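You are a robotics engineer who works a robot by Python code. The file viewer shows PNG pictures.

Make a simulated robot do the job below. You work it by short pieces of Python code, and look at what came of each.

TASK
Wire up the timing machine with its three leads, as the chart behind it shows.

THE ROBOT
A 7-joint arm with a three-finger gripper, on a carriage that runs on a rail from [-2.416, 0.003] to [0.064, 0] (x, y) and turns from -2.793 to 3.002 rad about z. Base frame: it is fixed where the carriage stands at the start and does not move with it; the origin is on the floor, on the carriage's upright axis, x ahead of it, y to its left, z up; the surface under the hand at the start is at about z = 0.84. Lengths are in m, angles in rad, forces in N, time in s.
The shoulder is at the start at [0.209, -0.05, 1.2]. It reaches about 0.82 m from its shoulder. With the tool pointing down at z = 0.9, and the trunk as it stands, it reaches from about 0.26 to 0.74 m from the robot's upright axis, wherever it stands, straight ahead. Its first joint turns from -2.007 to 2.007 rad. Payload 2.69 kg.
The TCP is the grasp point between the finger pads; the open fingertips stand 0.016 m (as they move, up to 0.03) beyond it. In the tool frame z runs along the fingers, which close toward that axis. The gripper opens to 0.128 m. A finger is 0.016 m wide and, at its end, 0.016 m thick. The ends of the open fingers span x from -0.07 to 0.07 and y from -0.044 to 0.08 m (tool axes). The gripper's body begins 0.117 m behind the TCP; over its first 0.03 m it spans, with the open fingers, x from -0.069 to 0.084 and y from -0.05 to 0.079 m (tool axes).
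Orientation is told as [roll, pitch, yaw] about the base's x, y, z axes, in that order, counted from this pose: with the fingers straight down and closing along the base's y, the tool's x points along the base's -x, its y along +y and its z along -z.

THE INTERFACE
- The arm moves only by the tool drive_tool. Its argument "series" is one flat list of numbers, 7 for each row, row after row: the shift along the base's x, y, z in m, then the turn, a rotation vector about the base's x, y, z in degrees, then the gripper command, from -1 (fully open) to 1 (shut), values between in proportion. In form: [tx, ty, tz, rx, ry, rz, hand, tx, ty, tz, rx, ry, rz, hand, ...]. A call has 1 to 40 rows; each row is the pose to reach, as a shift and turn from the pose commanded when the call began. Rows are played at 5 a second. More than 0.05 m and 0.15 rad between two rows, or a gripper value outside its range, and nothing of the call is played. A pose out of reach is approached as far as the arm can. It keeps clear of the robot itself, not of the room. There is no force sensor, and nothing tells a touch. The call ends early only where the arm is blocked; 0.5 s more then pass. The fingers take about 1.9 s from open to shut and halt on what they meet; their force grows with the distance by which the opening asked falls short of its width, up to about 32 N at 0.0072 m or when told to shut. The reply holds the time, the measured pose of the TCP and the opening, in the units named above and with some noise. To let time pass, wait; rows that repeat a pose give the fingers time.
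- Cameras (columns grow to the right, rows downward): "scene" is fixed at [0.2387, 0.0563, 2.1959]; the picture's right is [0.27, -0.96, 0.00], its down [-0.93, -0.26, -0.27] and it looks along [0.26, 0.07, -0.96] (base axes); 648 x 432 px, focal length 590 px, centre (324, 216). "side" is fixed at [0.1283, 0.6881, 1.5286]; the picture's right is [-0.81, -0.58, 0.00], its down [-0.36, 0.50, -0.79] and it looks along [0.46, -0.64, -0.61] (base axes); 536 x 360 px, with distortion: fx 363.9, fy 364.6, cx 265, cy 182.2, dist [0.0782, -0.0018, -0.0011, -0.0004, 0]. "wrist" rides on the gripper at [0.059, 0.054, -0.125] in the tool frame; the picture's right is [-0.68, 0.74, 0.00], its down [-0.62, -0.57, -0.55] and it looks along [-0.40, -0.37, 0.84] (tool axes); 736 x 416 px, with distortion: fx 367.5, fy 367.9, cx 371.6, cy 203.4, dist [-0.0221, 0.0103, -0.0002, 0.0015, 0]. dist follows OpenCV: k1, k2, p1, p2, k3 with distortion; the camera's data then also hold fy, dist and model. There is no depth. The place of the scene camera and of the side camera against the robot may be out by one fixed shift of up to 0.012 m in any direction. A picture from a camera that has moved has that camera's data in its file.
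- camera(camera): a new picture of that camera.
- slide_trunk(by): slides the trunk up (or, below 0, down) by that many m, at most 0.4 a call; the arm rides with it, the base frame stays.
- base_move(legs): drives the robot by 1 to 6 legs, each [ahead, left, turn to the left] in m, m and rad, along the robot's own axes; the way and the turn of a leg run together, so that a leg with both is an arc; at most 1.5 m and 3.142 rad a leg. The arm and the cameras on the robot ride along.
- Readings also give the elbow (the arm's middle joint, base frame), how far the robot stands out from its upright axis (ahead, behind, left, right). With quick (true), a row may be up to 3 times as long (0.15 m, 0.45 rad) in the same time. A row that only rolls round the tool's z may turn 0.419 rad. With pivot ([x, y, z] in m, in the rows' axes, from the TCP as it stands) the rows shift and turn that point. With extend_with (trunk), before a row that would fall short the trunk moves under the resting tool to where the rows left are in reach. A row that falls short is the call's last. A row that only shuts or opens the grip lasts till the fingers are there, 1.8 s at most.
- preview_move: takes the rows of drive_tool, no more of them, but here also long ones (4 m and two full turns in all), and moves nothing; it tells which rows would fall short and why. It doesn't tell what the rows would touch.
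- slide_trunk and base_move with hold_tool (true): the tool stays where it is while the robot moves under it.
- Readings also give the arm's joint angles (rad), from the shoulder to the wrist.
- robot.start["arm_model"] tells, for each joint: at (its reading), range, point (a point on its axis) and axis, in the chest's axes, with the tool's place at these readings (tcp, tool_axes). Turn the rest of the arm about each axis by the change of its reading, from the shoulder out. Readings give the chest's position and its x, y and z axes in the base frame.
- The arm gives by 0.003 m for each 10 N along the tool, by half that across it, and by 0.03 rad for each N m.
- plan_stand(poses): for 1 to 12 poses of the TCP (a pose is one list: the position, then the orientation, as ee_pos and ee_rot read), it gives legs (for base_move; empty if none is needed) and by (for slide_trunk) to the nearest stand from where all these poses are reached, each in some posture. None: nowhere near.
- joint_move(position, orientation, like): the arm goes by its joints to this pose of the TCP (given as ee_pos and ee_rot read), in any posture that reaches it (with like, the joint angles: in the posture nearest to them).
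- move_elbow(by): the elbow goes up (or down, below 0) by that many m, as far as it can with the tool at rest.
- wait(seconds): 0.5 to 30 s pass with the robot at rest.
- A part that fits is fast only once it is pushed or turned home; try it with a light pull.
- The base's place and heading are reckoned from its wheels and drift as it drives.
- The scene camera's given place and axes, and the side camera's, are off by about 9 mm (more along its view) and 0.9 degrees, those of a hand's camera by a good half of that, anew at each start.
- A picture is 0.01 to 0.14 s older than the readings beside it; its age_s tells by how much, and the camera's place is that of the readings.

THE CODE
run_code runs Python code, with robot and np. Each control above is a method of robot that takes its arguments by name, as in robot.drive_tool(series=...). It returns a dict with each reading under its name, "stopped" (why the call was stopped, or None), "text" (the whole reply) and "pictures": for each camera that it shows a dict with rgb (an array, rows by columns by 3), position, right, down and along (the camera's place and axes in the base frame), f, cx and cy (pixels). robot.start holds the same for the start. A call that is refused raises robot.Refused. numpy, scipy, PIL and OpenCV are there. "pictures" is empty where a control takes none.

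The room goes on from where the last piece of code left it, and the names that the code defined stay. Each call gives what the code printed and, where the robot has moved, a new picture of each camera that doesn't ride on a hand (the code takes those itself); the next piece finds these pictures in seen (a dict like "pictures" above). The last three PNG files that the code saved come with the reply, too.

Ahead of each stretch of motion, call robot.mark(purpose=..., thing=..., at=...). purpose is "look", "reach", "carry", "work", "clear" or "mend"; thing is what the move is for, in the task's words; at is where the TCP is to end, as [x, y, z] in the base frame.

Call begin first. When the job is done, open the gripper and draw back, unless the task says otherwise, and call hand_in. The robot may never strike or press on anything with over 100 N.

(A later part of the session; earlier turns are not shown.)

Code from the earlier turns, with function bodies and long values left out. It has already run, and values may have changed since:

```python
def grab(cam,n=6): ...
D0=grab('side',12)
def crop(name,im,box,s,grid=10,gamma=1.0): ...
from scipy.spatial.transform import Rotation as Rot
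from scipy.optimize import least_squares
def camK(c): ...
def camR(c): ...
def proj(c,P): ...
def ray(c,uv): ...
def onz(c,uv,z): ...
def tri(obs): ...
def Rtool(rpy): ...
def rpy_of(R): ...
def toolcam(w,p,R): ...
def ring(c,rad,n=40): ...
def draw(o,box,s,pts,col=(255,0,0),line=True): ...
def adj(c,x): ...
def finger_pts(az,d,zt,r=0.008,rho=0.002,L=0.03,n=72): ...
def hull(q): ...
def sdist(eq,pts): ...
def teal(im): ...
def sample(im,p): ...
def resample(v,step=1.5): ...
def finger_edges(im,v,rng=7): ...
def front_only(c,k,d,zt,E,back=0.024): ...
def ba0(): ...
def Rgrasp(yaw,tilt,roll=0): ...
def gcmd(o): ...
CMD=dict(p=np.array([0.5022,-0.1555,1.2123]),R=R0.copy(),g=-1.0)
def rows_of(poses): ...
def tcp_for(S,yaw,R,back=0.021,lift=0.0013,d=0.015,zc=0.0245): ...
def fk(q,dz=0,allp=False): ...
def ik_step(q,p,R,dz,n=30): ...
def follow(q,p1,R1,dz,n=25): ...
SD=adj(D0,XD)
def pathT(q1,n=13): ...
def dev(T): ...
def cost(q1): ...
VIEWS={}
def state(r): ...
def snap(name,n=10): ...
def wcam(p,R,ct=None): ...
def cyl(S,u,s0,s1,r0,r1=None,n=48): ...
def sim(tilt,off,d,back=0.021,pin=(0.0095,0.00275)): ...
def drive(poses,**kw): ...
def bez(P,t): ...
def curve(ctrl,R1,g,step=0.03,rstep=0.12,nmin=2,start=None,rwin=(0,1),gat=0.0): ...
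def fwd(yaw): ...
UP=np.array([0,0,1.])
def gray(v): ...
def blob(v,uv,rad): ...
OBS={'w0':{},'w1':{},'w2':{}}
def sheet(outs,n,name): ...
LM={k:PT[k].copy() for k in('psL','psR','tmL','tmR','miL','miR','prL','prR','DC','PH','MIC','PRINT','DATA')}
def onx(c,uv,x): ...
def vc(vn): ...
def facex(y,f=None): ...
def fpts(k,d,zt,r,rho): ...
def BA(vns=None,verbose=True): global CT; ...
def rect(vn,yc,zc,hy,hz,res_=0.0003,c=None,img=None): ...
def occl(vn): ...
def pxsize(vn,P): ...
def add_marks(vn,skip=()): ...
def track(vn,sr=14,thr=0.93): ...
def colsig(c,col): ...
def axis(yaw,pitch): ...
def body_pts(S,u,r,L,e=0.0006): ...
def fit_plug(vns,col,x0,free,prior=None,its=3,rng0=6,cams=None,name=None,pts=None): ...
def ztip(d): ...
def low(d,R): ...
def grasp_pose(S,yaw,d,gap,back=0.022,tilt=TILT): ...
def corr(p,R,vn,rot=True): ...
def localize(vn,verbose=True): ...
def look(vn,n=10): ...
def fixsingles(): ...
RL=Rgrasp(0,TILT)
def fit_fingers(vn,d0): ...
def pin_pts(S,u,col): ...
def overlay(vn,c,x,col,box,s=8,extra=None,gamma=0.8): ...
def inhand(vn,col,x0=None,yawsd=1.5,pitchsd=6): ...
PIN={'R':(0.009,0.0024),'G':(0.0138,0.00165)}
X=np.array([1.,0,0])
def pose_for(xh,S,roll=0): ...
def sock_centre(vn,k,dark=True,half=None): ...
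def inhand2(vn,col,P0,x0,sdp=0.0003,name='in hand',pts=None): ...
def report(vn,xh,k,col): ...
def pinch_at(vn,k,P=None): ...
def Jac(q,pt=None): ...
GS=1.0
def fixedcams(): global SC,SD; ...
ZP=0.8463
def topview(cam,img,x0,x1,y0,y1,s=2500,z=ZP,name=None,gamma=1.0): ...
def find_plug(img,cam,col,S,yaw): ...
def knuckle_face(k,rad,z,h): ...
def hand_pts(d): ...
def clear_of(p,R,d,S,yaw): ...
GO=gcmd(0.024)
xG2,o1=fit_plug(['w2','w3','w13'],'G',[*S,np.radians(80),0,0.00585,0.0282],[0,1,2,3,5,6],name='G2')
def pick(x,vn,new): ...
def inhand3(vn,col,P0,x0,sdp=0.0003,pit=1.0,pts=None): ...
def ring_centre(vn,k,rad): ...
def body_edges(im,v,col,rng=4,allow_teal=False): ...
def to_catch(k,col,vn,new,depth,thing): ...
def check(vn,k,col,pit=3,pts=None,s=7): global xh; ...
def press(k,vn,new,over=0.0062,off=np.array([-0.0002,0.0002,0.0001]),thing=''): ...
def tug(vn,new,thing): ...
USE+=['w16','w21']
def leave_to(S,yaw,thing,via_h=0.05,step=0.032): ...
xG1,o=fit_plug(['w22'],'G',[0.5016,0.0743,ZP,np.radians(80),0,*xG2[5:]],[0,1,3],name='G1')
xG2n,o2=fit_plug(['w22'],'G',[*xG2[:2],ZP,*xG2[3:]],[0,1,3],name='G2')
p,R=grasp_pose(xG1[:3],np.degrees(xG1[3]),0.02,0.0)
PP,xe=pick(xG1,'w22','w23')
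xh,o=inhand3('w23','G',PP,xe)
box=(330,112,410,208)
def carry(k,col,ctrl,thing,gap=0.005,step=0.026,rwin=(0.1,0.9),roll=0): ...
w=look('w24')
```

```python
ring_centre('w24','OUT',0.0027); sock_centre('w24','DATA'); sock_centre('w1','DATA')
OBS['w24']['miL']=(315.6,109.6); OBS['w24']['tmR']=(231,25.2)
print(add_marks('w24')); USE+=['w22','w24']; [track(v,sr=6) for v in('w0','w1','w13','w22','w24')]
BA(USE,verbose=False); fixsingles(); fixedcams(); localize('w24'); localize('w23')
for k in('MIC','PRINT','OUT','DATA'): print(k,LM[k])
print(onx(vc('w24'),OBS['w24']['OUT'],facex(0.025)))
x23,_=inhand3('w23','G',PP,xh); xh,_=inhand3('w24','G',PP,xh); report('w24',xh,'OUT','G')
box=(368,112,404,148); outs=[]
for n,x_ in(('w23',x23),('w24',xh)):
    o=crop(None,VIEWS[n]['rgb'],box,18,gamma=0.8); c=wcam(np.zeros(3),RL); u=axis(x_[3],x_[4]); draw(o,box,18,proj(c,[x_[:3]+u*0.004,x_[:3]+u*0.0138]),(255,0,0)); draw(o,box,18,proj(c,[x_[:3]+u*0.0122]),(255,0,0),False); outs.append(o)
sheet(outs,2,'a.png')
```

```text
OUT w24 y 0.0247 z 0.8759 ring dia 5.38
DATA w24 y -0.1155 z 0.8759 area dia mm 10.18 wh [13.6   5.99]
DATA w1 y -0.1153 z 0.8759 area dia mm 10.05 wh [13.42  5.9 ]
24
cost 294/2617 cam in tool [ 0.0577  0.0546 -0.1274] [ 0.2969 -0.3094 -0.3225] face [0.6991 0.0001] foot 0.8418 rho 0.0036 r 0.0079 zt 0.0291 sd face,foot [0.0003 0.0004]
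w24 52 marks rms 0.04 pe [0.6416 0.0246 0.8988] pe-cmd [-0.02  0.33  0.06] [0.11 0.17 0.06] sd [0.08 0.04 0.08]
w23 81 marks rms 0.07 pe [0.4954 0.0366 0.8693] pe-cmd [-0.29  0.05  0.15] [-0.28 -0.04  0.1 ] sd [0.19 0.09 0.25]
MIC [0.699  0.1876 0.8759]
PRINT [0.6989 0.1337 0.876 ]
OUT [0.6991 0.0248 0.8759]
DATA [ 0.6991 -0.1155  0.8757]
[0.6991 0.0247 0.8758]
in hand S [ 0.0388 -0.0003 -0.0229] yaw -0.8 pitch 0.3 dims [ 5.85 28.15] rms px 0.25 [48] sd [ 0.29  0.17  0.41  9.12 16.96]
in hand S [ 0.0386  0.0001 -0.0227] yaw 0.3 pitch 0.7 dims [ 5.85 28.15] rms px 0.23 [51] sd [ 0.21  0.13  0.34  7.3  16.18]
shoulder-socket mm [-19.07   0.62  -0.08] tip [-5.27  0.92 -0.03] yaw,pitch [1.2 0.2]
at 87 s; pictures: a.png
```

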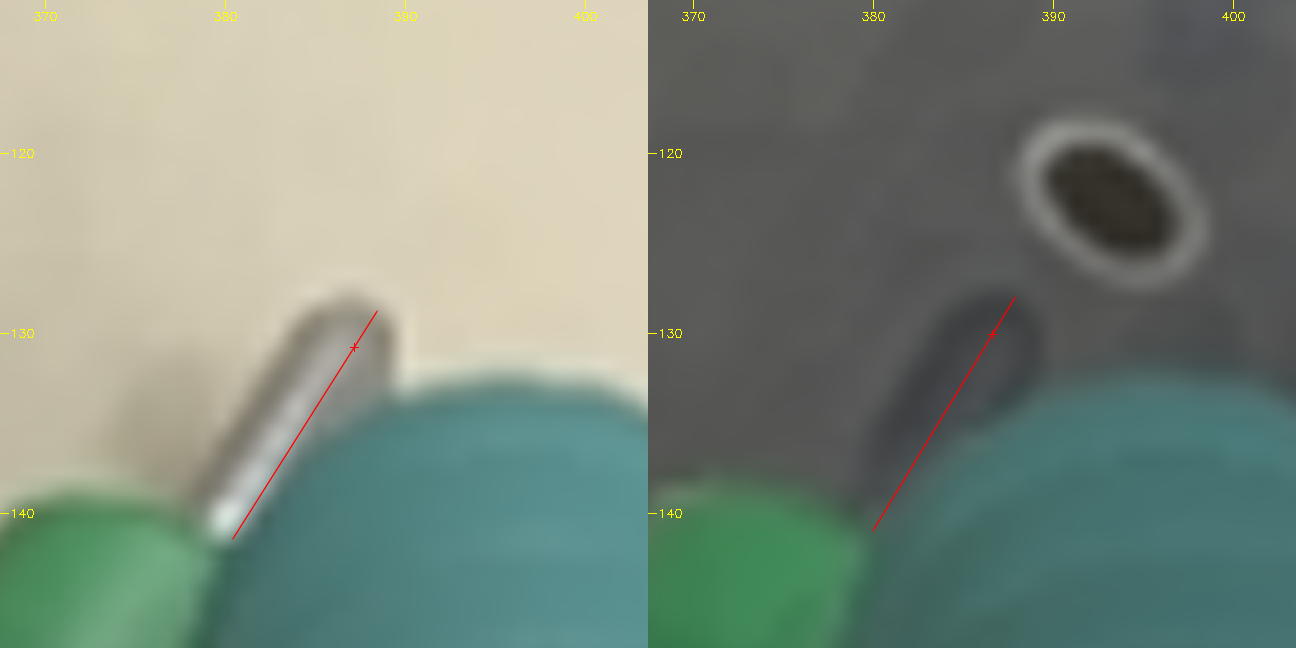

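```python
xh[1]=0.0; xh[3]=np.radians(0.0); xh[4]=np.radians(0.5)
to_catch('OUT','G','w24','w25',0.0138-0.004,'green lead, first plug into microphone OUT'); S,u,q=check('w25','OUT','G',pit=2)
```

```text
t 87.7 stopped None pos [0.6511 0.0241 0.9003] err mm [ 0.23 -0.34  1.42] rot err deg [ 0.17  0.35 -0.01] open 0.0139 q [-0.855, 1.204, 1.176, 2.122, 0.042, -1.292, 1.874]
w25 48 marks rms 0.08 pe [0.6505 0.0248 0.8994] pe-cmd [-0.36  0.33  0.48] [0.25 0.34 0.07] sd [0.13 0.05 0.12]
in hand S [ 0.0385  0.     -0.0226] yaw 0.2 pitch 0.9 dims [ 5.85 28.15] rms px 0.20 [46] sd [ 0.21  0.14  0.38  7.47 19.29]
shoulder-socket mm [-10.27   0.09   0.44] tip [3.53 0.13 0.49] yaw,pitch [0.2 0.2]
pinch-socket mm [-32.27   0.02   0.37]
at 88 s; pictures: scene, side, a.png
```

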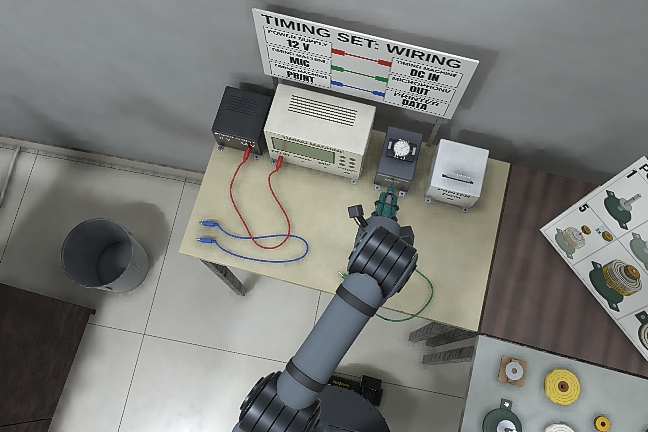

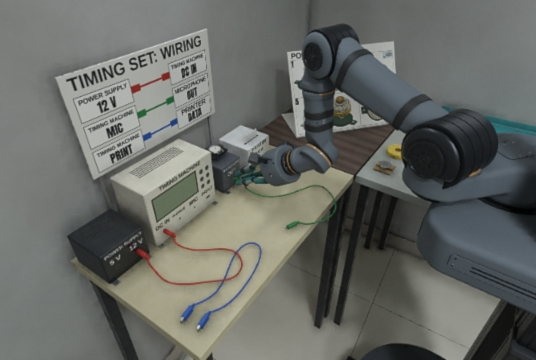

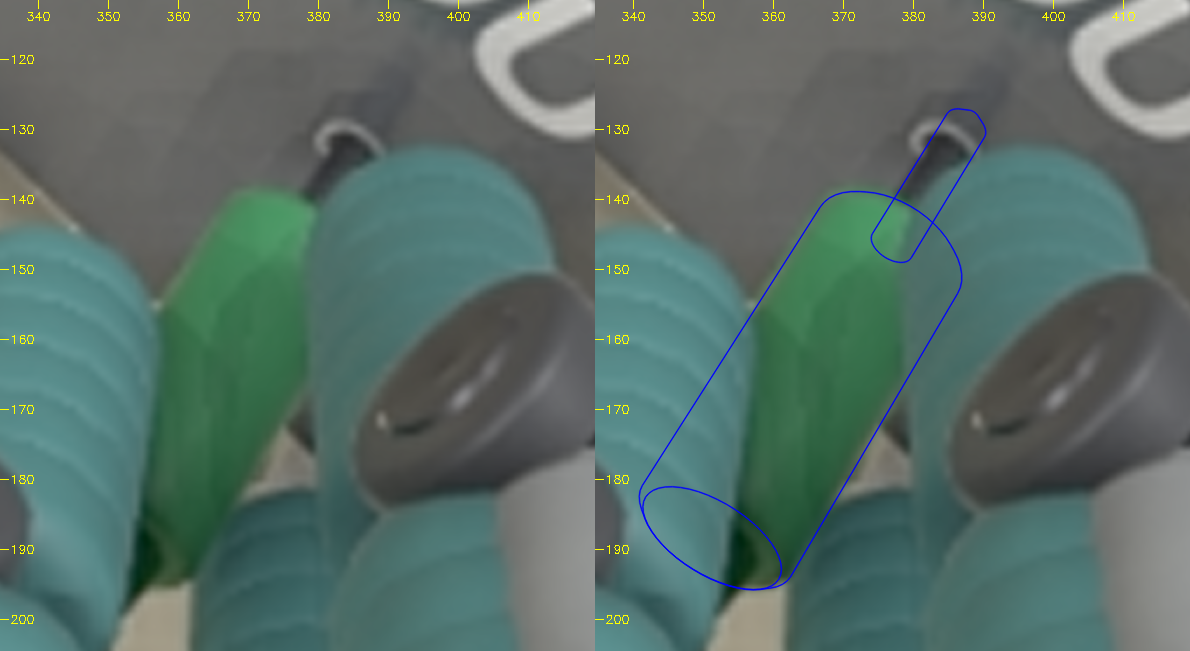

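```python
def press(k,vn,new,over=0.007,off=None,ff=0.0,thing='',roll=0):
    "straighten the held plug on the socket's axis and push it home"
    p,R=pose_for(xh,LM[k]+[0,0,0.0002],roll); v=VIEWS[vn]; p0=CMD['p'].copy(); R0_=CMD['R']
    off=v['pe']-p0 if off is None else np.array(off)
    Rc=Rot.from_rotvec(Rot.from_matrix(R@v['Re'].T).as_rotvec()*[0,1,1]).as_matrix()@R0_
    end=p-off+np.array([over,ff*over,0]); d=end-p0; print('press',np.round(d*1e3,1),np.round(np.degrees(Rot.from_matrix(Rc@R0_.T).as_rotvec()),2))
    assert abs(d[1])<0.003 and abs(d[2])<0.003 and d[0]<0.02
    robot.mark(purpose='work',thing=thing,at=[float(a) for a in p])
    n=max(3,int(np.ceil(d[0]/0.003))); lat=(p-off-p0)*[0,1,1]
    drive([(p0+lat+(d-lat)*t,Rc,GS) for t in np.linspace(0.1,1,n+1)]); return look(new)
press('OUT','w25','w26',thing='green lead, first plug into microphone OUT'); S,u,q=check('w26','OUT','G',pit=2)
```

```text
press [17.3  0.1 -0.1] [-0.    0.19 -0.16]
t 89.8 stopped None pos [0.6601 0.0236 0.8975] err mm [-8.11 -0.92 -1.26] rot err deg [ 0.06  0.68 -0.19] open 0.0139 q [-0.84, 1.162, 1.175, 2.08, 0.045, -1.23, 1.869]
w26 39 marks rms 0.06 pe [0.6614 0.025  0.8987] pe-cmd [-6.76  0.48 -0.02] [ 0.13  0.71 -0.14] sd [0.13 0.06 0.13]
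in hand S [ 0.0385 -0.     -0.0221] yaw -0.3 pitch 2.6 dims [ 5.85 28.15] rms px 0.18 [38] sd [ 0.25  0.16  0.47  8.67 25.61]
shoulder-socket mm [ 0.39 -0.03 -0.06] tip [14.18 -0.19  0.26] yaw,pitch [-0.7  1.3]
pinch-socket mm [-21.61   0.23  -0.57]
at 90 s; pictures: scene, side, a.png
```

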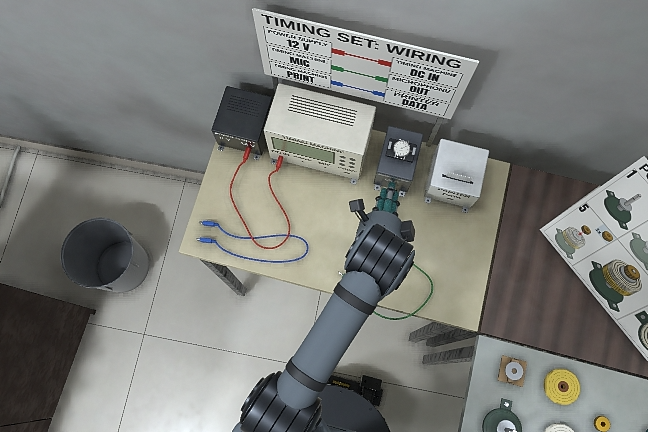

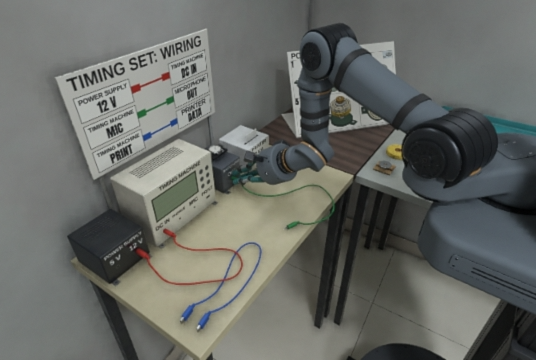

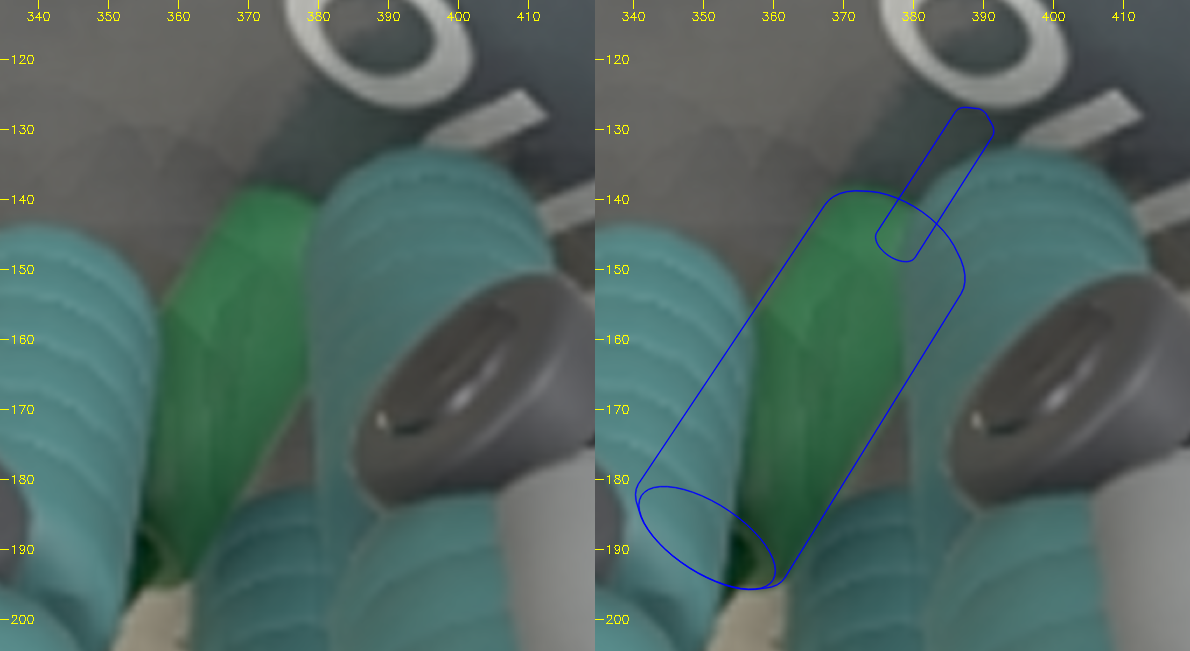

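```python
tug('w26','w27','green lead, first plug: light pull'); S,u,q=check('w27','OUT','G',pit=2)
Dn=grab('side',8); print('side cam, start:'); find_plug(D0['rgb'],SD,'G',xG2[:2],80); print(xG2[:2])
SG2,yG2=find_plug(Dn['rgb'],SD,'G',xG2[:2],70)
topview(SD,Dn['rgb'],0.36,0.70,-0.2,0.25,2500,name='t.png')
```

```text
t 91.2 stopped None pos [0.6598 0.0236 0.8974] err mm [ 0.15 -1.25 -1.35] rot err deg [-0.06 -0.06 -0.19] open 0.0139 q [-0.852, 1.18, 1.182, 2.089, 0.056, -1.264, 1.873]
w27 39 marks rms 0.07 pe [0.661  0.0251 0.8986] pe-cmd [ 1.38  0.28 -0.14] [-0.06 -0.13 -0.08] sd [0.13 0.06 0.13]
in hand S [ 0.0385 -0.     -0.0224] yaw -0.2 pitch 1.8 dims [ 5.85 28.15] rms px 0.17 [37] sd [ 0.22  0.14  0.4   8.01 21.96]
shoulder-socket mm [0.29 0.07 0.09] tip [14.08 -0.05  0.43] yaw,pitch [-0.5  1.4]
pinch-socket mm [-21.71   0.27  -0.47]
side cam, start:
G S [462.   78.7] yaw 81.3 corr 0.96
[0.4625 0.0808]
G S [464.1  80.5] yaw 70.0 corr 0.94
at 94 s; pictures: scene, side, a.png, t.png
```

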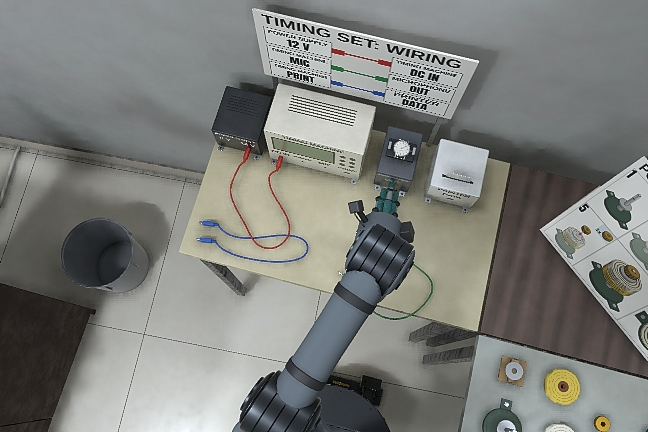

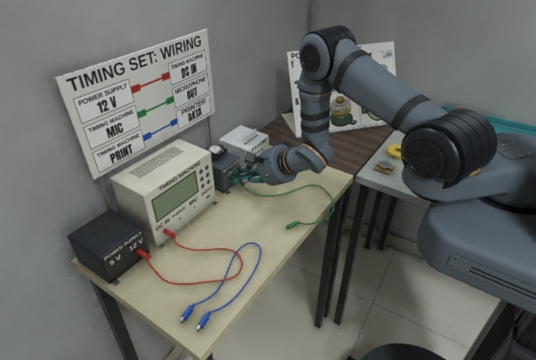

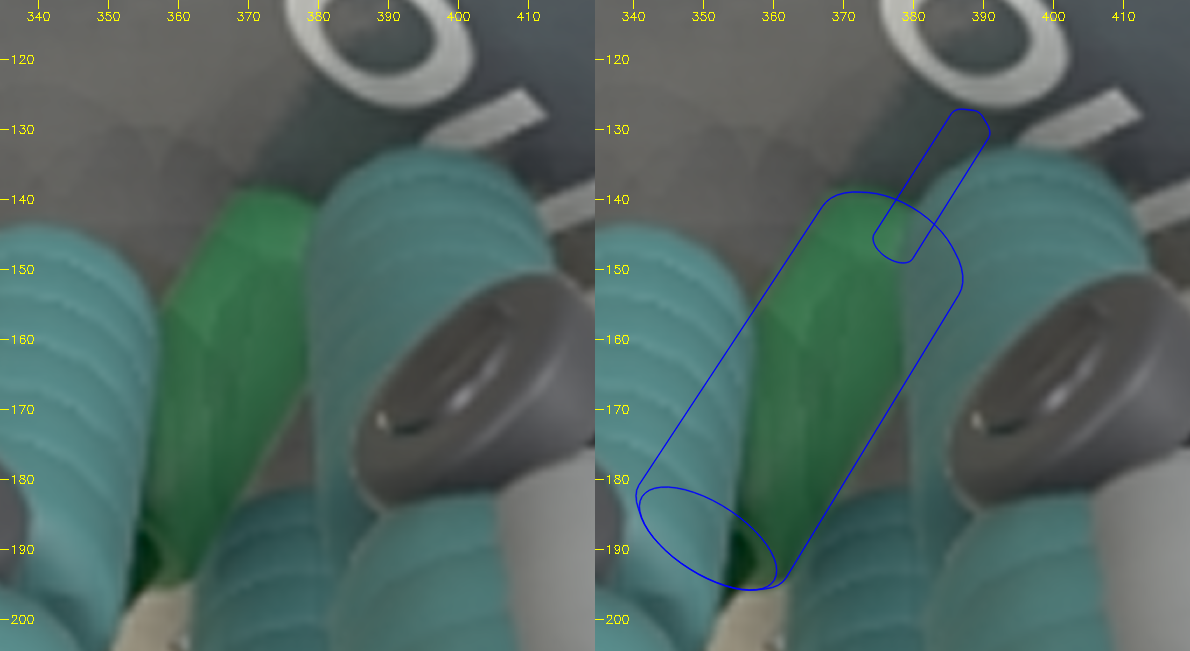

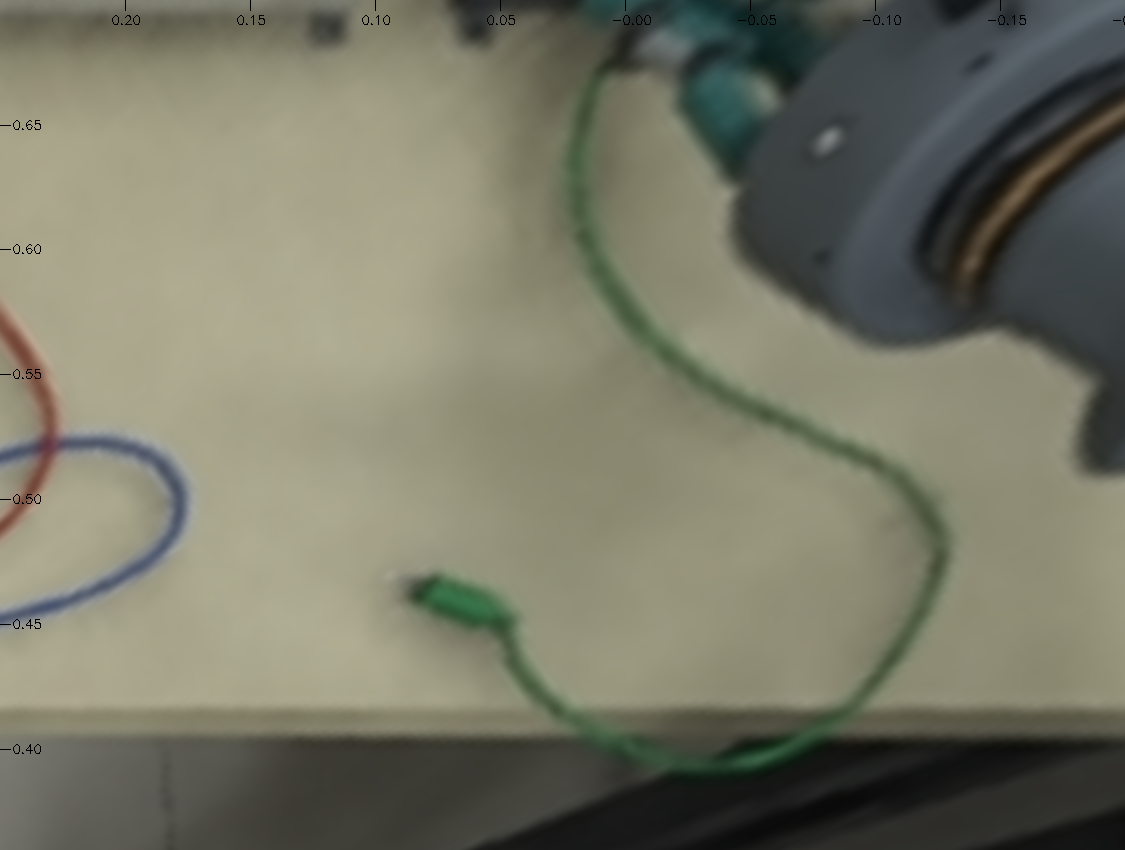

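```python
S=np.array([0.4646,0.0826,ZP])
leave_to(S,69,'green lead, second plug',via_h=0.03); w=look('w28')
xG2,o=fit_plug(['w28'],'G',[*S,np.radians(69),0,*xG2[5:]],[0,1,3],name='G2'); sheet(o,1,'a.png')
crop('w.png',w['rgb'],(0,0,736,416),2,grid=50)
```

```text
17 every row is in reach
t 96.6 stopped None pos [0.6591 0.0258 0.8975] err mm [-2.15  0.95 -1.25] rot err deg [-0.06 -0.24 -0.07] open 0.0236 q [-0.855, 1.183, 1.185, 2.089, 0.058, -1.271, 1.873]
t 100.5 stopped None pos [0.4428 0.0301 0.901 ] err mm [-1.79 -0.36  0.87] rot err deg [-0.05  0.02 -0.03] open 0.0239 q [-0.136, 1.091, 1.185, 2.225, -1.709, -0.969, 1.524]
w28 100 marks rms 0.06 pe [0.4429 0.0311 0.9004] pe-cmd [-1.71  0.6   0.26] [-0.16  0.08 -0.04] sd [0.17 0.14 0.28]
G2 S [0.4649 0.0824 0.8463] yaw 68.0 pitch 0.0 dims [ 5.85 28.15] rms px 0.12 [79] sd [0.08 0.09 4.76]
at 100 s; pictures: scene, side, a.png, w.png
```

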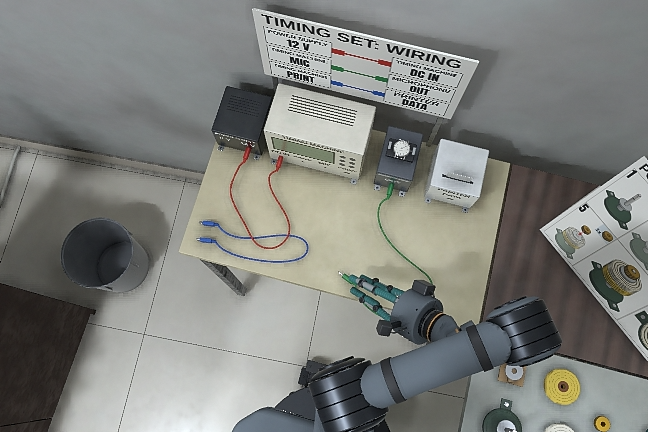

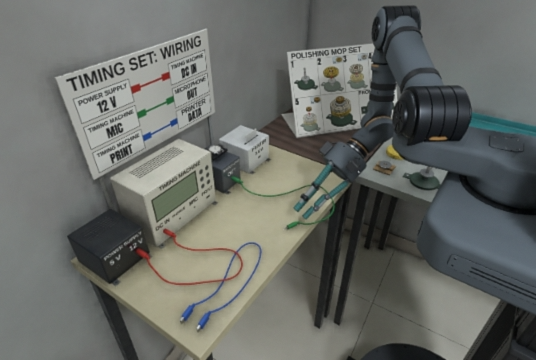

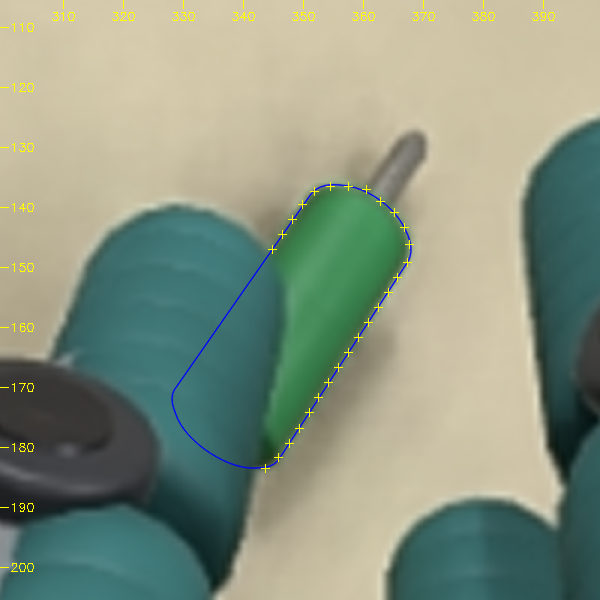

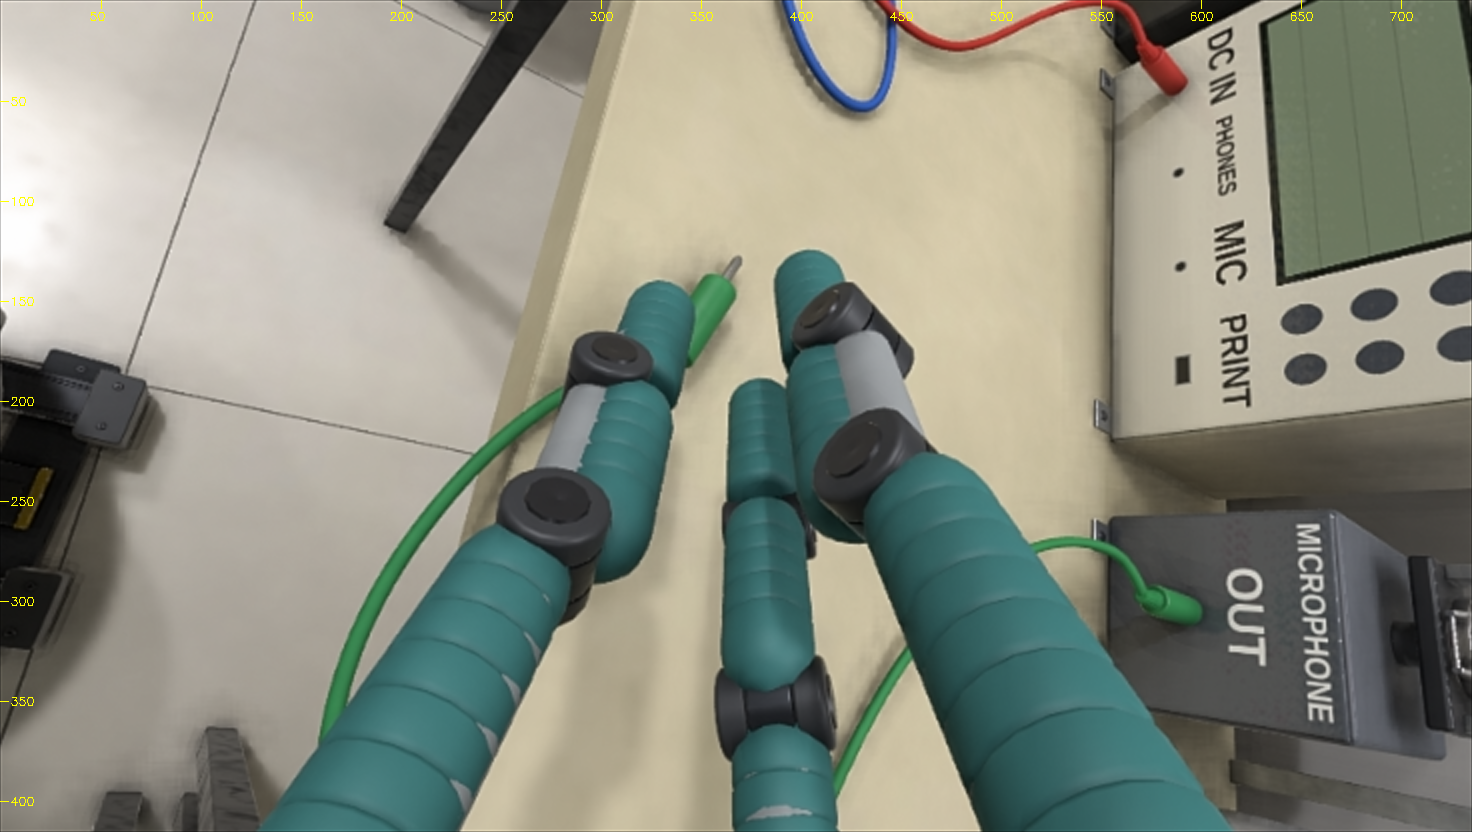

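```python
PP,xe=pick(xG2,'w28','w29')
xh,o=inhand3('w29','G',PP,xe)
box=(330,112,410,208); sheet([crop(None,VIEWS['w29']['rgb'],box,7,gamma=0.8),overlay('w29',wcam(np.zeros(3),RL),xh,'G',box,7)],2,'a.png')
```

```text
t 107.4 stopped None pos [0.453  0.0469 0.8687] err mm [0.56 0.18 0.06] rot err deg [-0.05  0.03  0.22] open 0.0138 q [-0.185, 1.093, 1.302, 2.15, -1.611, -0.974, 1.468]
w29 83 marks rms 0.06 pe [0.4526 0.0473 0.8691] pe-cmd [0.12 0.58 0.43] [-0.08  0.08  0.26] sd [0.17 0.16 0.28]
expected in hand [ 0.0372  0.0015 -0.0228] [-0.2999 -0.0723]
in hand S [ 0.0379 -0.0015 -0.0225] yaw -3.8 pitch 0.6 dims [ 5.85 28.15] rms px 0.36 [41] sd [ 0.35  0.21  0.5  10.27 21.3 ]
at 108 s; pictures: scene, side, a.png
```

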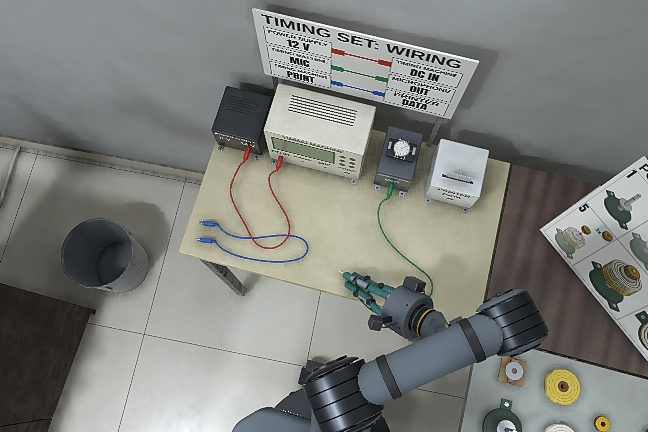

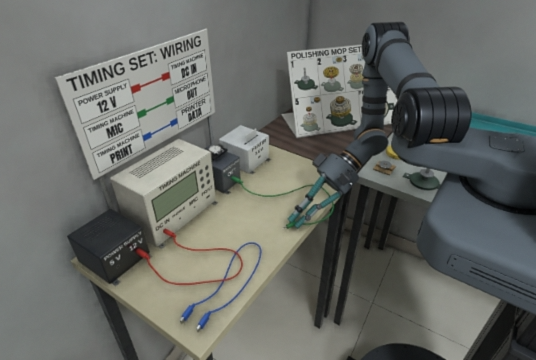

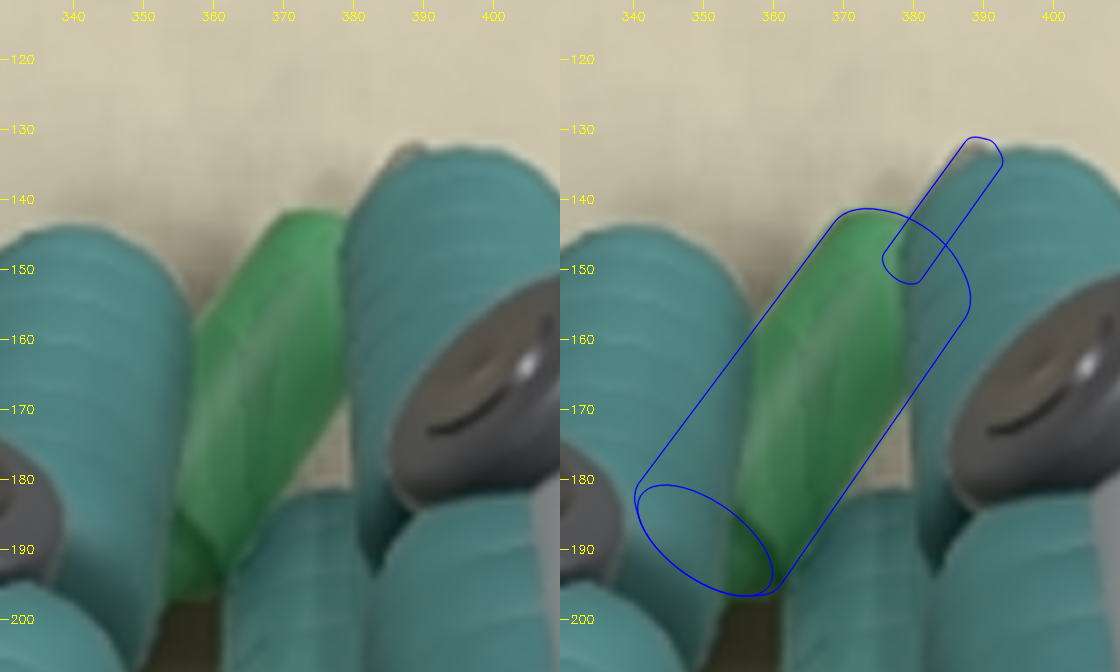

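```python
carry('MIC','G',[CMD['p']+[0.01,0,0.05],[0.60,0.06,0.925],[0.60,0.16,0.915]],'green lead, second plug to MIC',rwin=(0.1,0.95))
w=look('w30'); S,u,q=check('w30','MIC','G',pit=1.5); crop('w.png',w['rgb'],(0,0,736,416),2,grid=50,gamma=0.8)
```

```text
17 every row is in reach
t 113.8 stopped None pos [0.6416 0.1868 0.8981] err mm [-0.94  0.39 -0.47] rot err deg [ 0.07  0.08 -0.02] open 0.0138 q [-1.183, 1.096, 1.194, 2.026, 0.349, -1.204, 1.906]
w30 88 marks rms 0.07 pe [0.6424 0.1867 0.8984] pe-cmd [-0.18  0.3  -0.18] [ 0.02  0.08 -0.01] sd [0.05 0.03 0.05]
in hand S [ 0.0377 -0.0014 -0.0222] yaw -3.7 pitch 1.8 dims [ 5.85 28.15] rms px 0.36 [48] sd [ 0.28  0.16  0.47  6.86 21.97]
shoulder-socket mm [-19.21   0.2   -0.17] tip [-5.41  0.23  0.11] yaw,pitch [0.1 1.1]
pinch-socket mm [-41.21   0.15  -0.61]
at 114 s; pictures: scene, side, a.png, w.png
```

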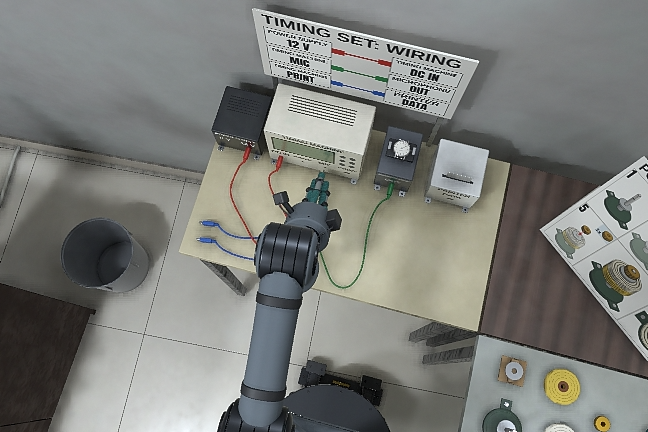

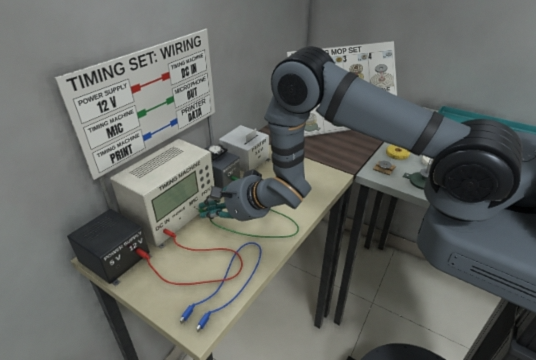

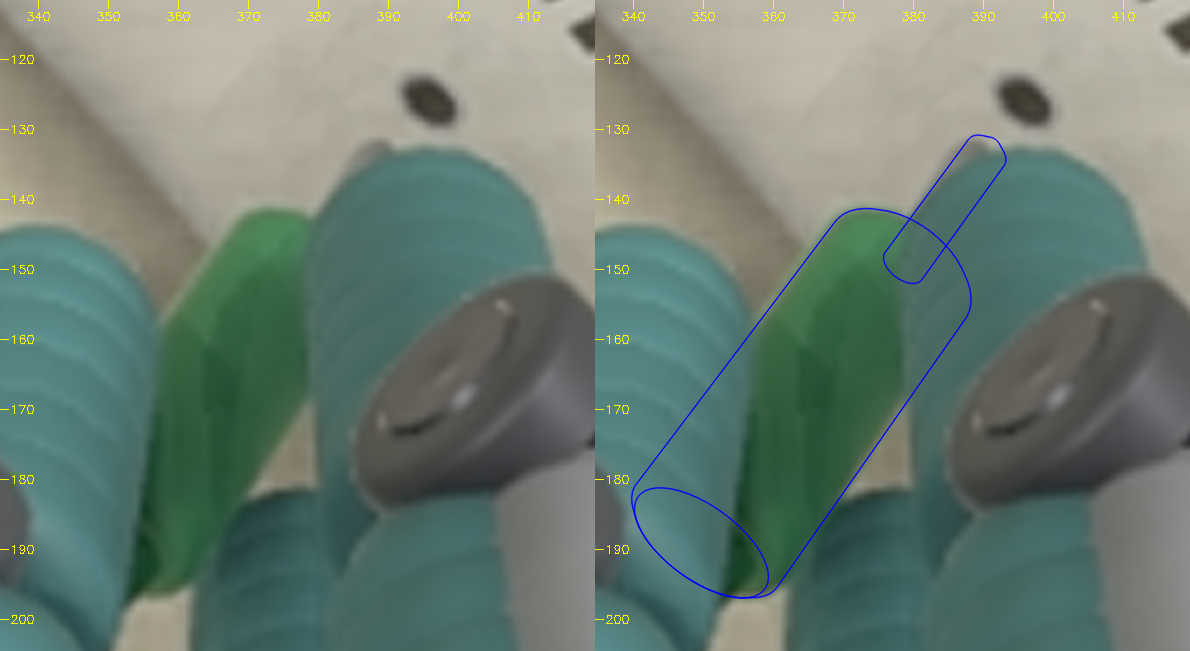

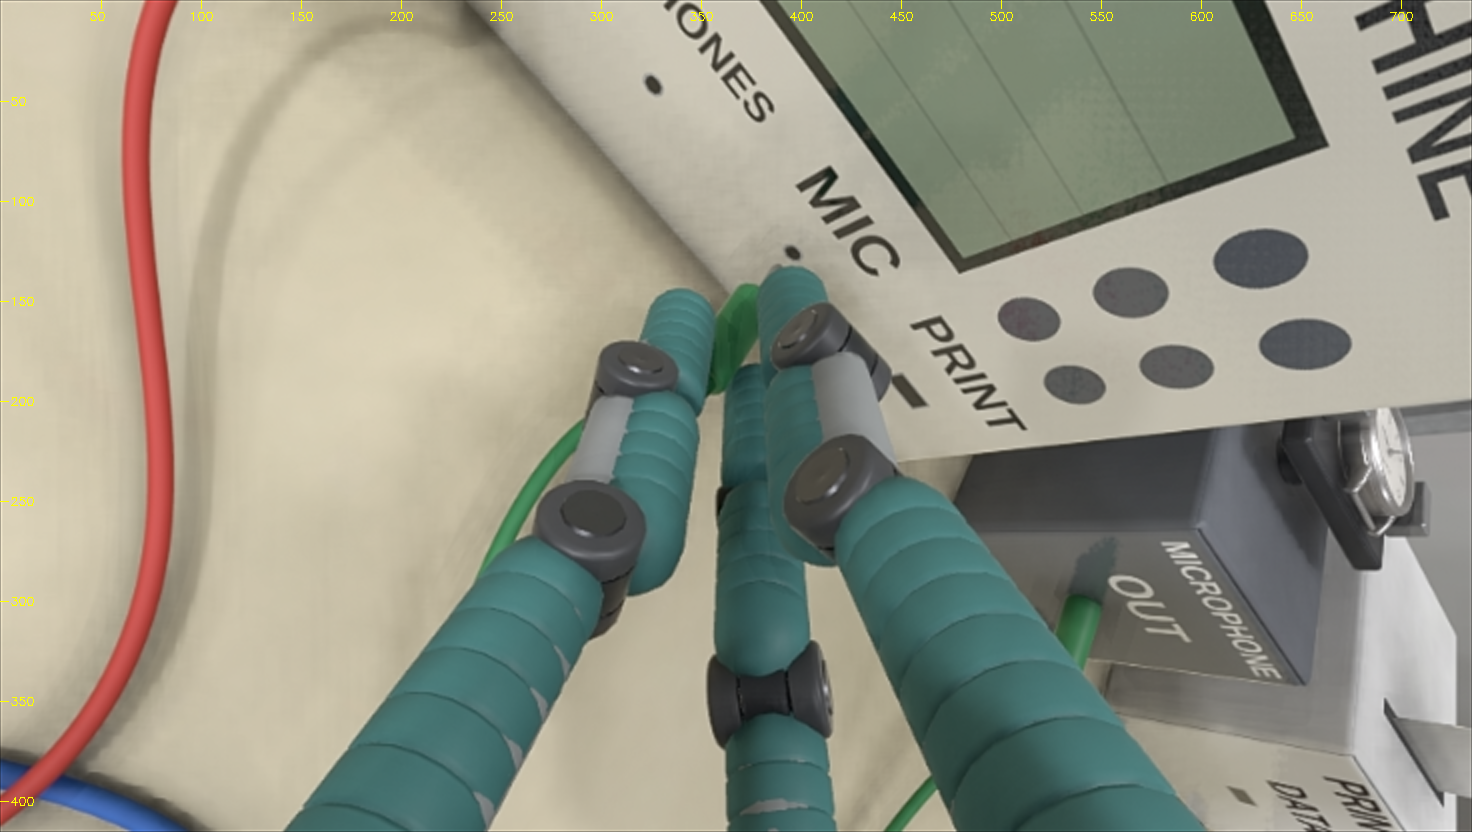

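```python
sock_centre('w30','MIC'); print(LM['MIC'])
c=wcam(np.zeros(3),RL); box=(372,116,404,148); outs=[]
for n in('w23','w29','w30'):
    x_=xh if n!='w23' else np.r_[0.0386,0,-0.0227,0,np.radians(0.5),xh[5:]]
    o=crop(None,VIEWS[n]['rgb'],box,16,gamma=1.3); u=axis(x_[3],x_[4]); P=x_[:3]+u*0.0122; q=proj(c,P)[0]; print(q)
    t=np.linspace(0,2*np.pi,40); draw(o,box,16,q+3.15*np.stack([np.cos(t),np.sin(t)],1),(255,0,0)); outs.append(o)
sheet(outs,3,'a.png')
```

```text
MIC w30 y 0.1857 z 0.8743 area dia mm 6.59 wh [8.87 7.51]
[0.699  0.1876 0.8759]
[386.7851 130.2867]
[389.7829 133.9753]
[389.7829 133.9753]
at 114 s; pictures: a.png
```

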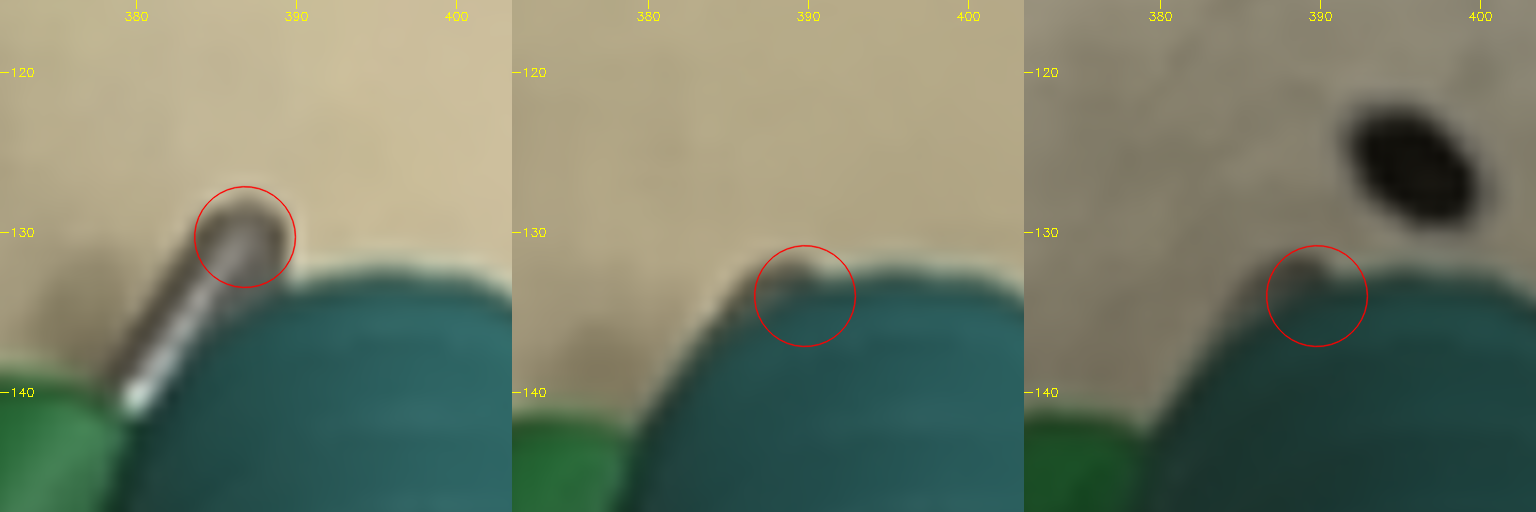

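```python
OBS['w30'].pop('MIC')
Pp=xh[:3]-0.022*axis(xh[3],xh[4])
s=least_squares(lambda z:np.r_[(proj(c,Pp+z[2:]*1e-3+axis(*np.radians(z[:2]))*0.0342)[0]-[388.8,133.8])/0.3,(z[0]+3.7)/1.0,(z[1]-0.5)/1.0,z[2:]/0.3],[-3.7,0.5,0,0,0]); print(s.x)
xh[3:5]=np.radians(s.x[:2]); xh[:3]=Pp+s.x[2:]*1e-3+0.022*axis(xh[3],xh[4]); report('w30',xh,'MIC','G'); xg=xh.copy()
to_catch('MIC','G','w30','w31',0.0138-0.004,'green lead, second plug into MIC'); S,u,q=check('w31','MIC','G',pit=1.0); report('w31',xg,'MIC','G')
```

```text
[-3.3457  0.7554  0.0689  0.0495  0.0394]
shoulder-socket mm [-19.14   0.39  -0.55] tip [-5.34  0.51 -0.53] yaw,pitch [0.5 0.1]
t 115.4 stopped None pos [0.651  0.1849 0.8984] err mm [-0.9  -1.45 -0.76] rot err deg [-0.02  0.07 -0.04] open 0.0138 q [-1.166, 1.072, 1.19, 1.997, 0.354, -1.166, 1.894]
w31 82 marks rms 0.09 pe [0.6513 0.1868 0.8995] pe-cmd [-0.59  0.45  0.31] [ 0.04  0.07 -0.07] sd [0.04 0.03 0.04]
in hand S [ 0.0377 -0.0013 -0.0223] yaw -3.5 pitch 1.3 dims [ 5.85 28.15] rms px 0.31 [49] sd [ 0.28  0.16  0.46  6.86 21.09]
shoulder-socket mm [-10.28   0.02   0.71] tip [ 3.52 -0.04  0.85] yaw,pitch [-0.3  0.6]
pinch-socket mm [-32.28   0.11   0.49]
shoulder-socket mm [-10.2    0.12   0.5 ] tip [3.6  0.11 0.51] yaw,pitch [-0.1  0. ]
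at 116 s; pictures: scene, side, a.png
```

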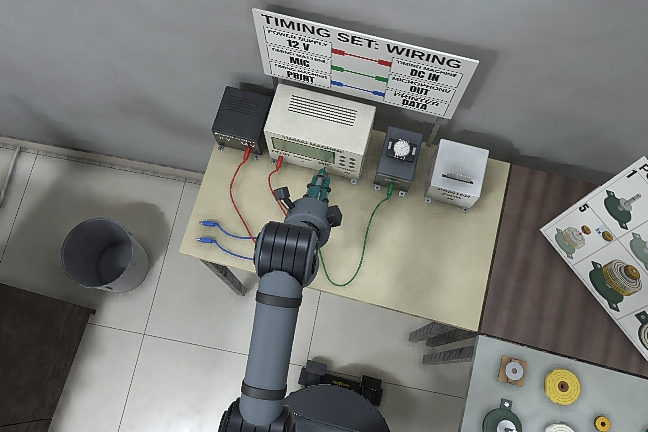

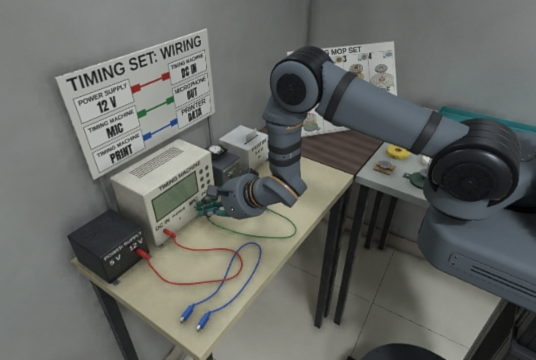

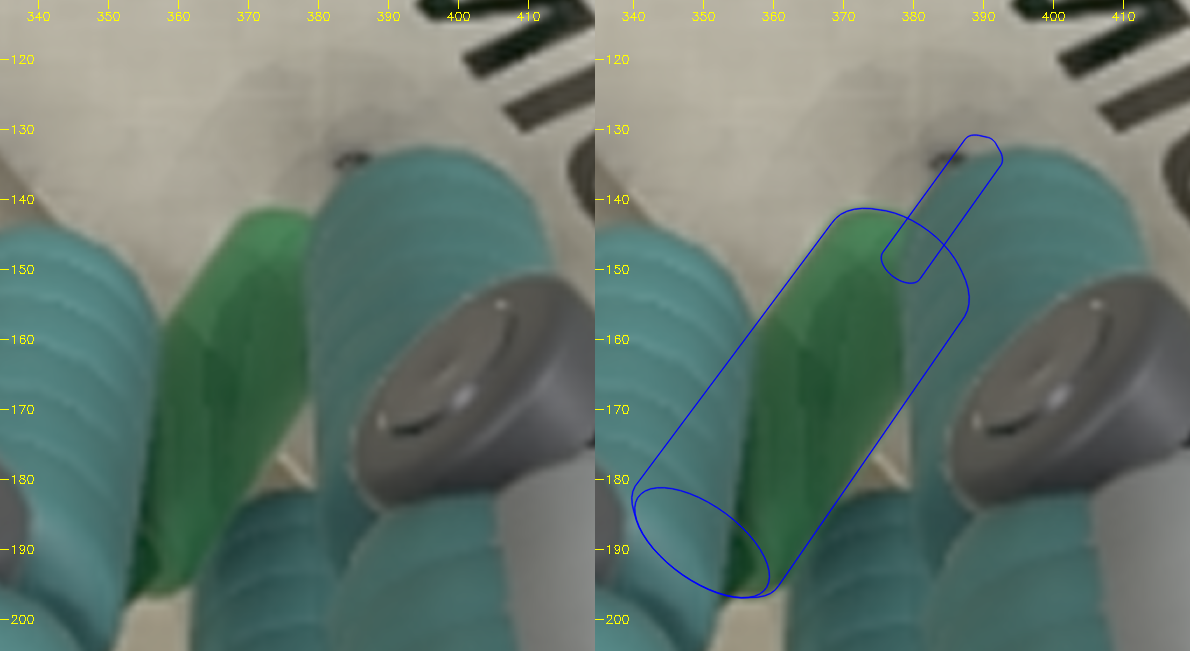

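```python
xh=xg.copy(); LMs=LM['MIC'].copy()
press('MIC','w31','w32',over=0.0075,off=VIEWS['w31']['pe']-CMD['p']-[-0.0002,0,0.0003],ff=-0.04,thing='green lead, second plug into MIC'); S,u,q=check('w32','MIC','G',pit=2)
```

```text
press [17.5 -0.5  0. ] [0.   0.02 0.06]
t 117.6 stopped None pos [0.6626 0.1856 0.8991] err mm [-6.8  -0.3  -0.06] rot err deg [ 0.04  0.86 -0.16] open 0.0138 q [-1.131, 1.033, 1.19, 1.955, 0.337, -1.098, 1.871]
w32 68 marks rms 0.09 pe [0.6621 0.1867 0.8991] pe-cmd [-7.29  0.84 -0.09] [ 0.05  0.78 -0.07] sd [0.04 0.03 0.04]
in hand S [ 0.0376 -0.0012 -0.0215] yaw -3.4 pitch 3.5 dims [ 5.85 28.15] rms px 0.33 [48] sd [ 0.36  0.21  0.62  8.18 29.88]
shoulder-socket mm [0.2  0.08 0.64] tip [13.99  0.08  1.13] yaw,pitch [-0.  2.]
pinch-socket mm [-21.79   0.08  -0.14]
at 118 s; pictures: scene, side, a.png
```

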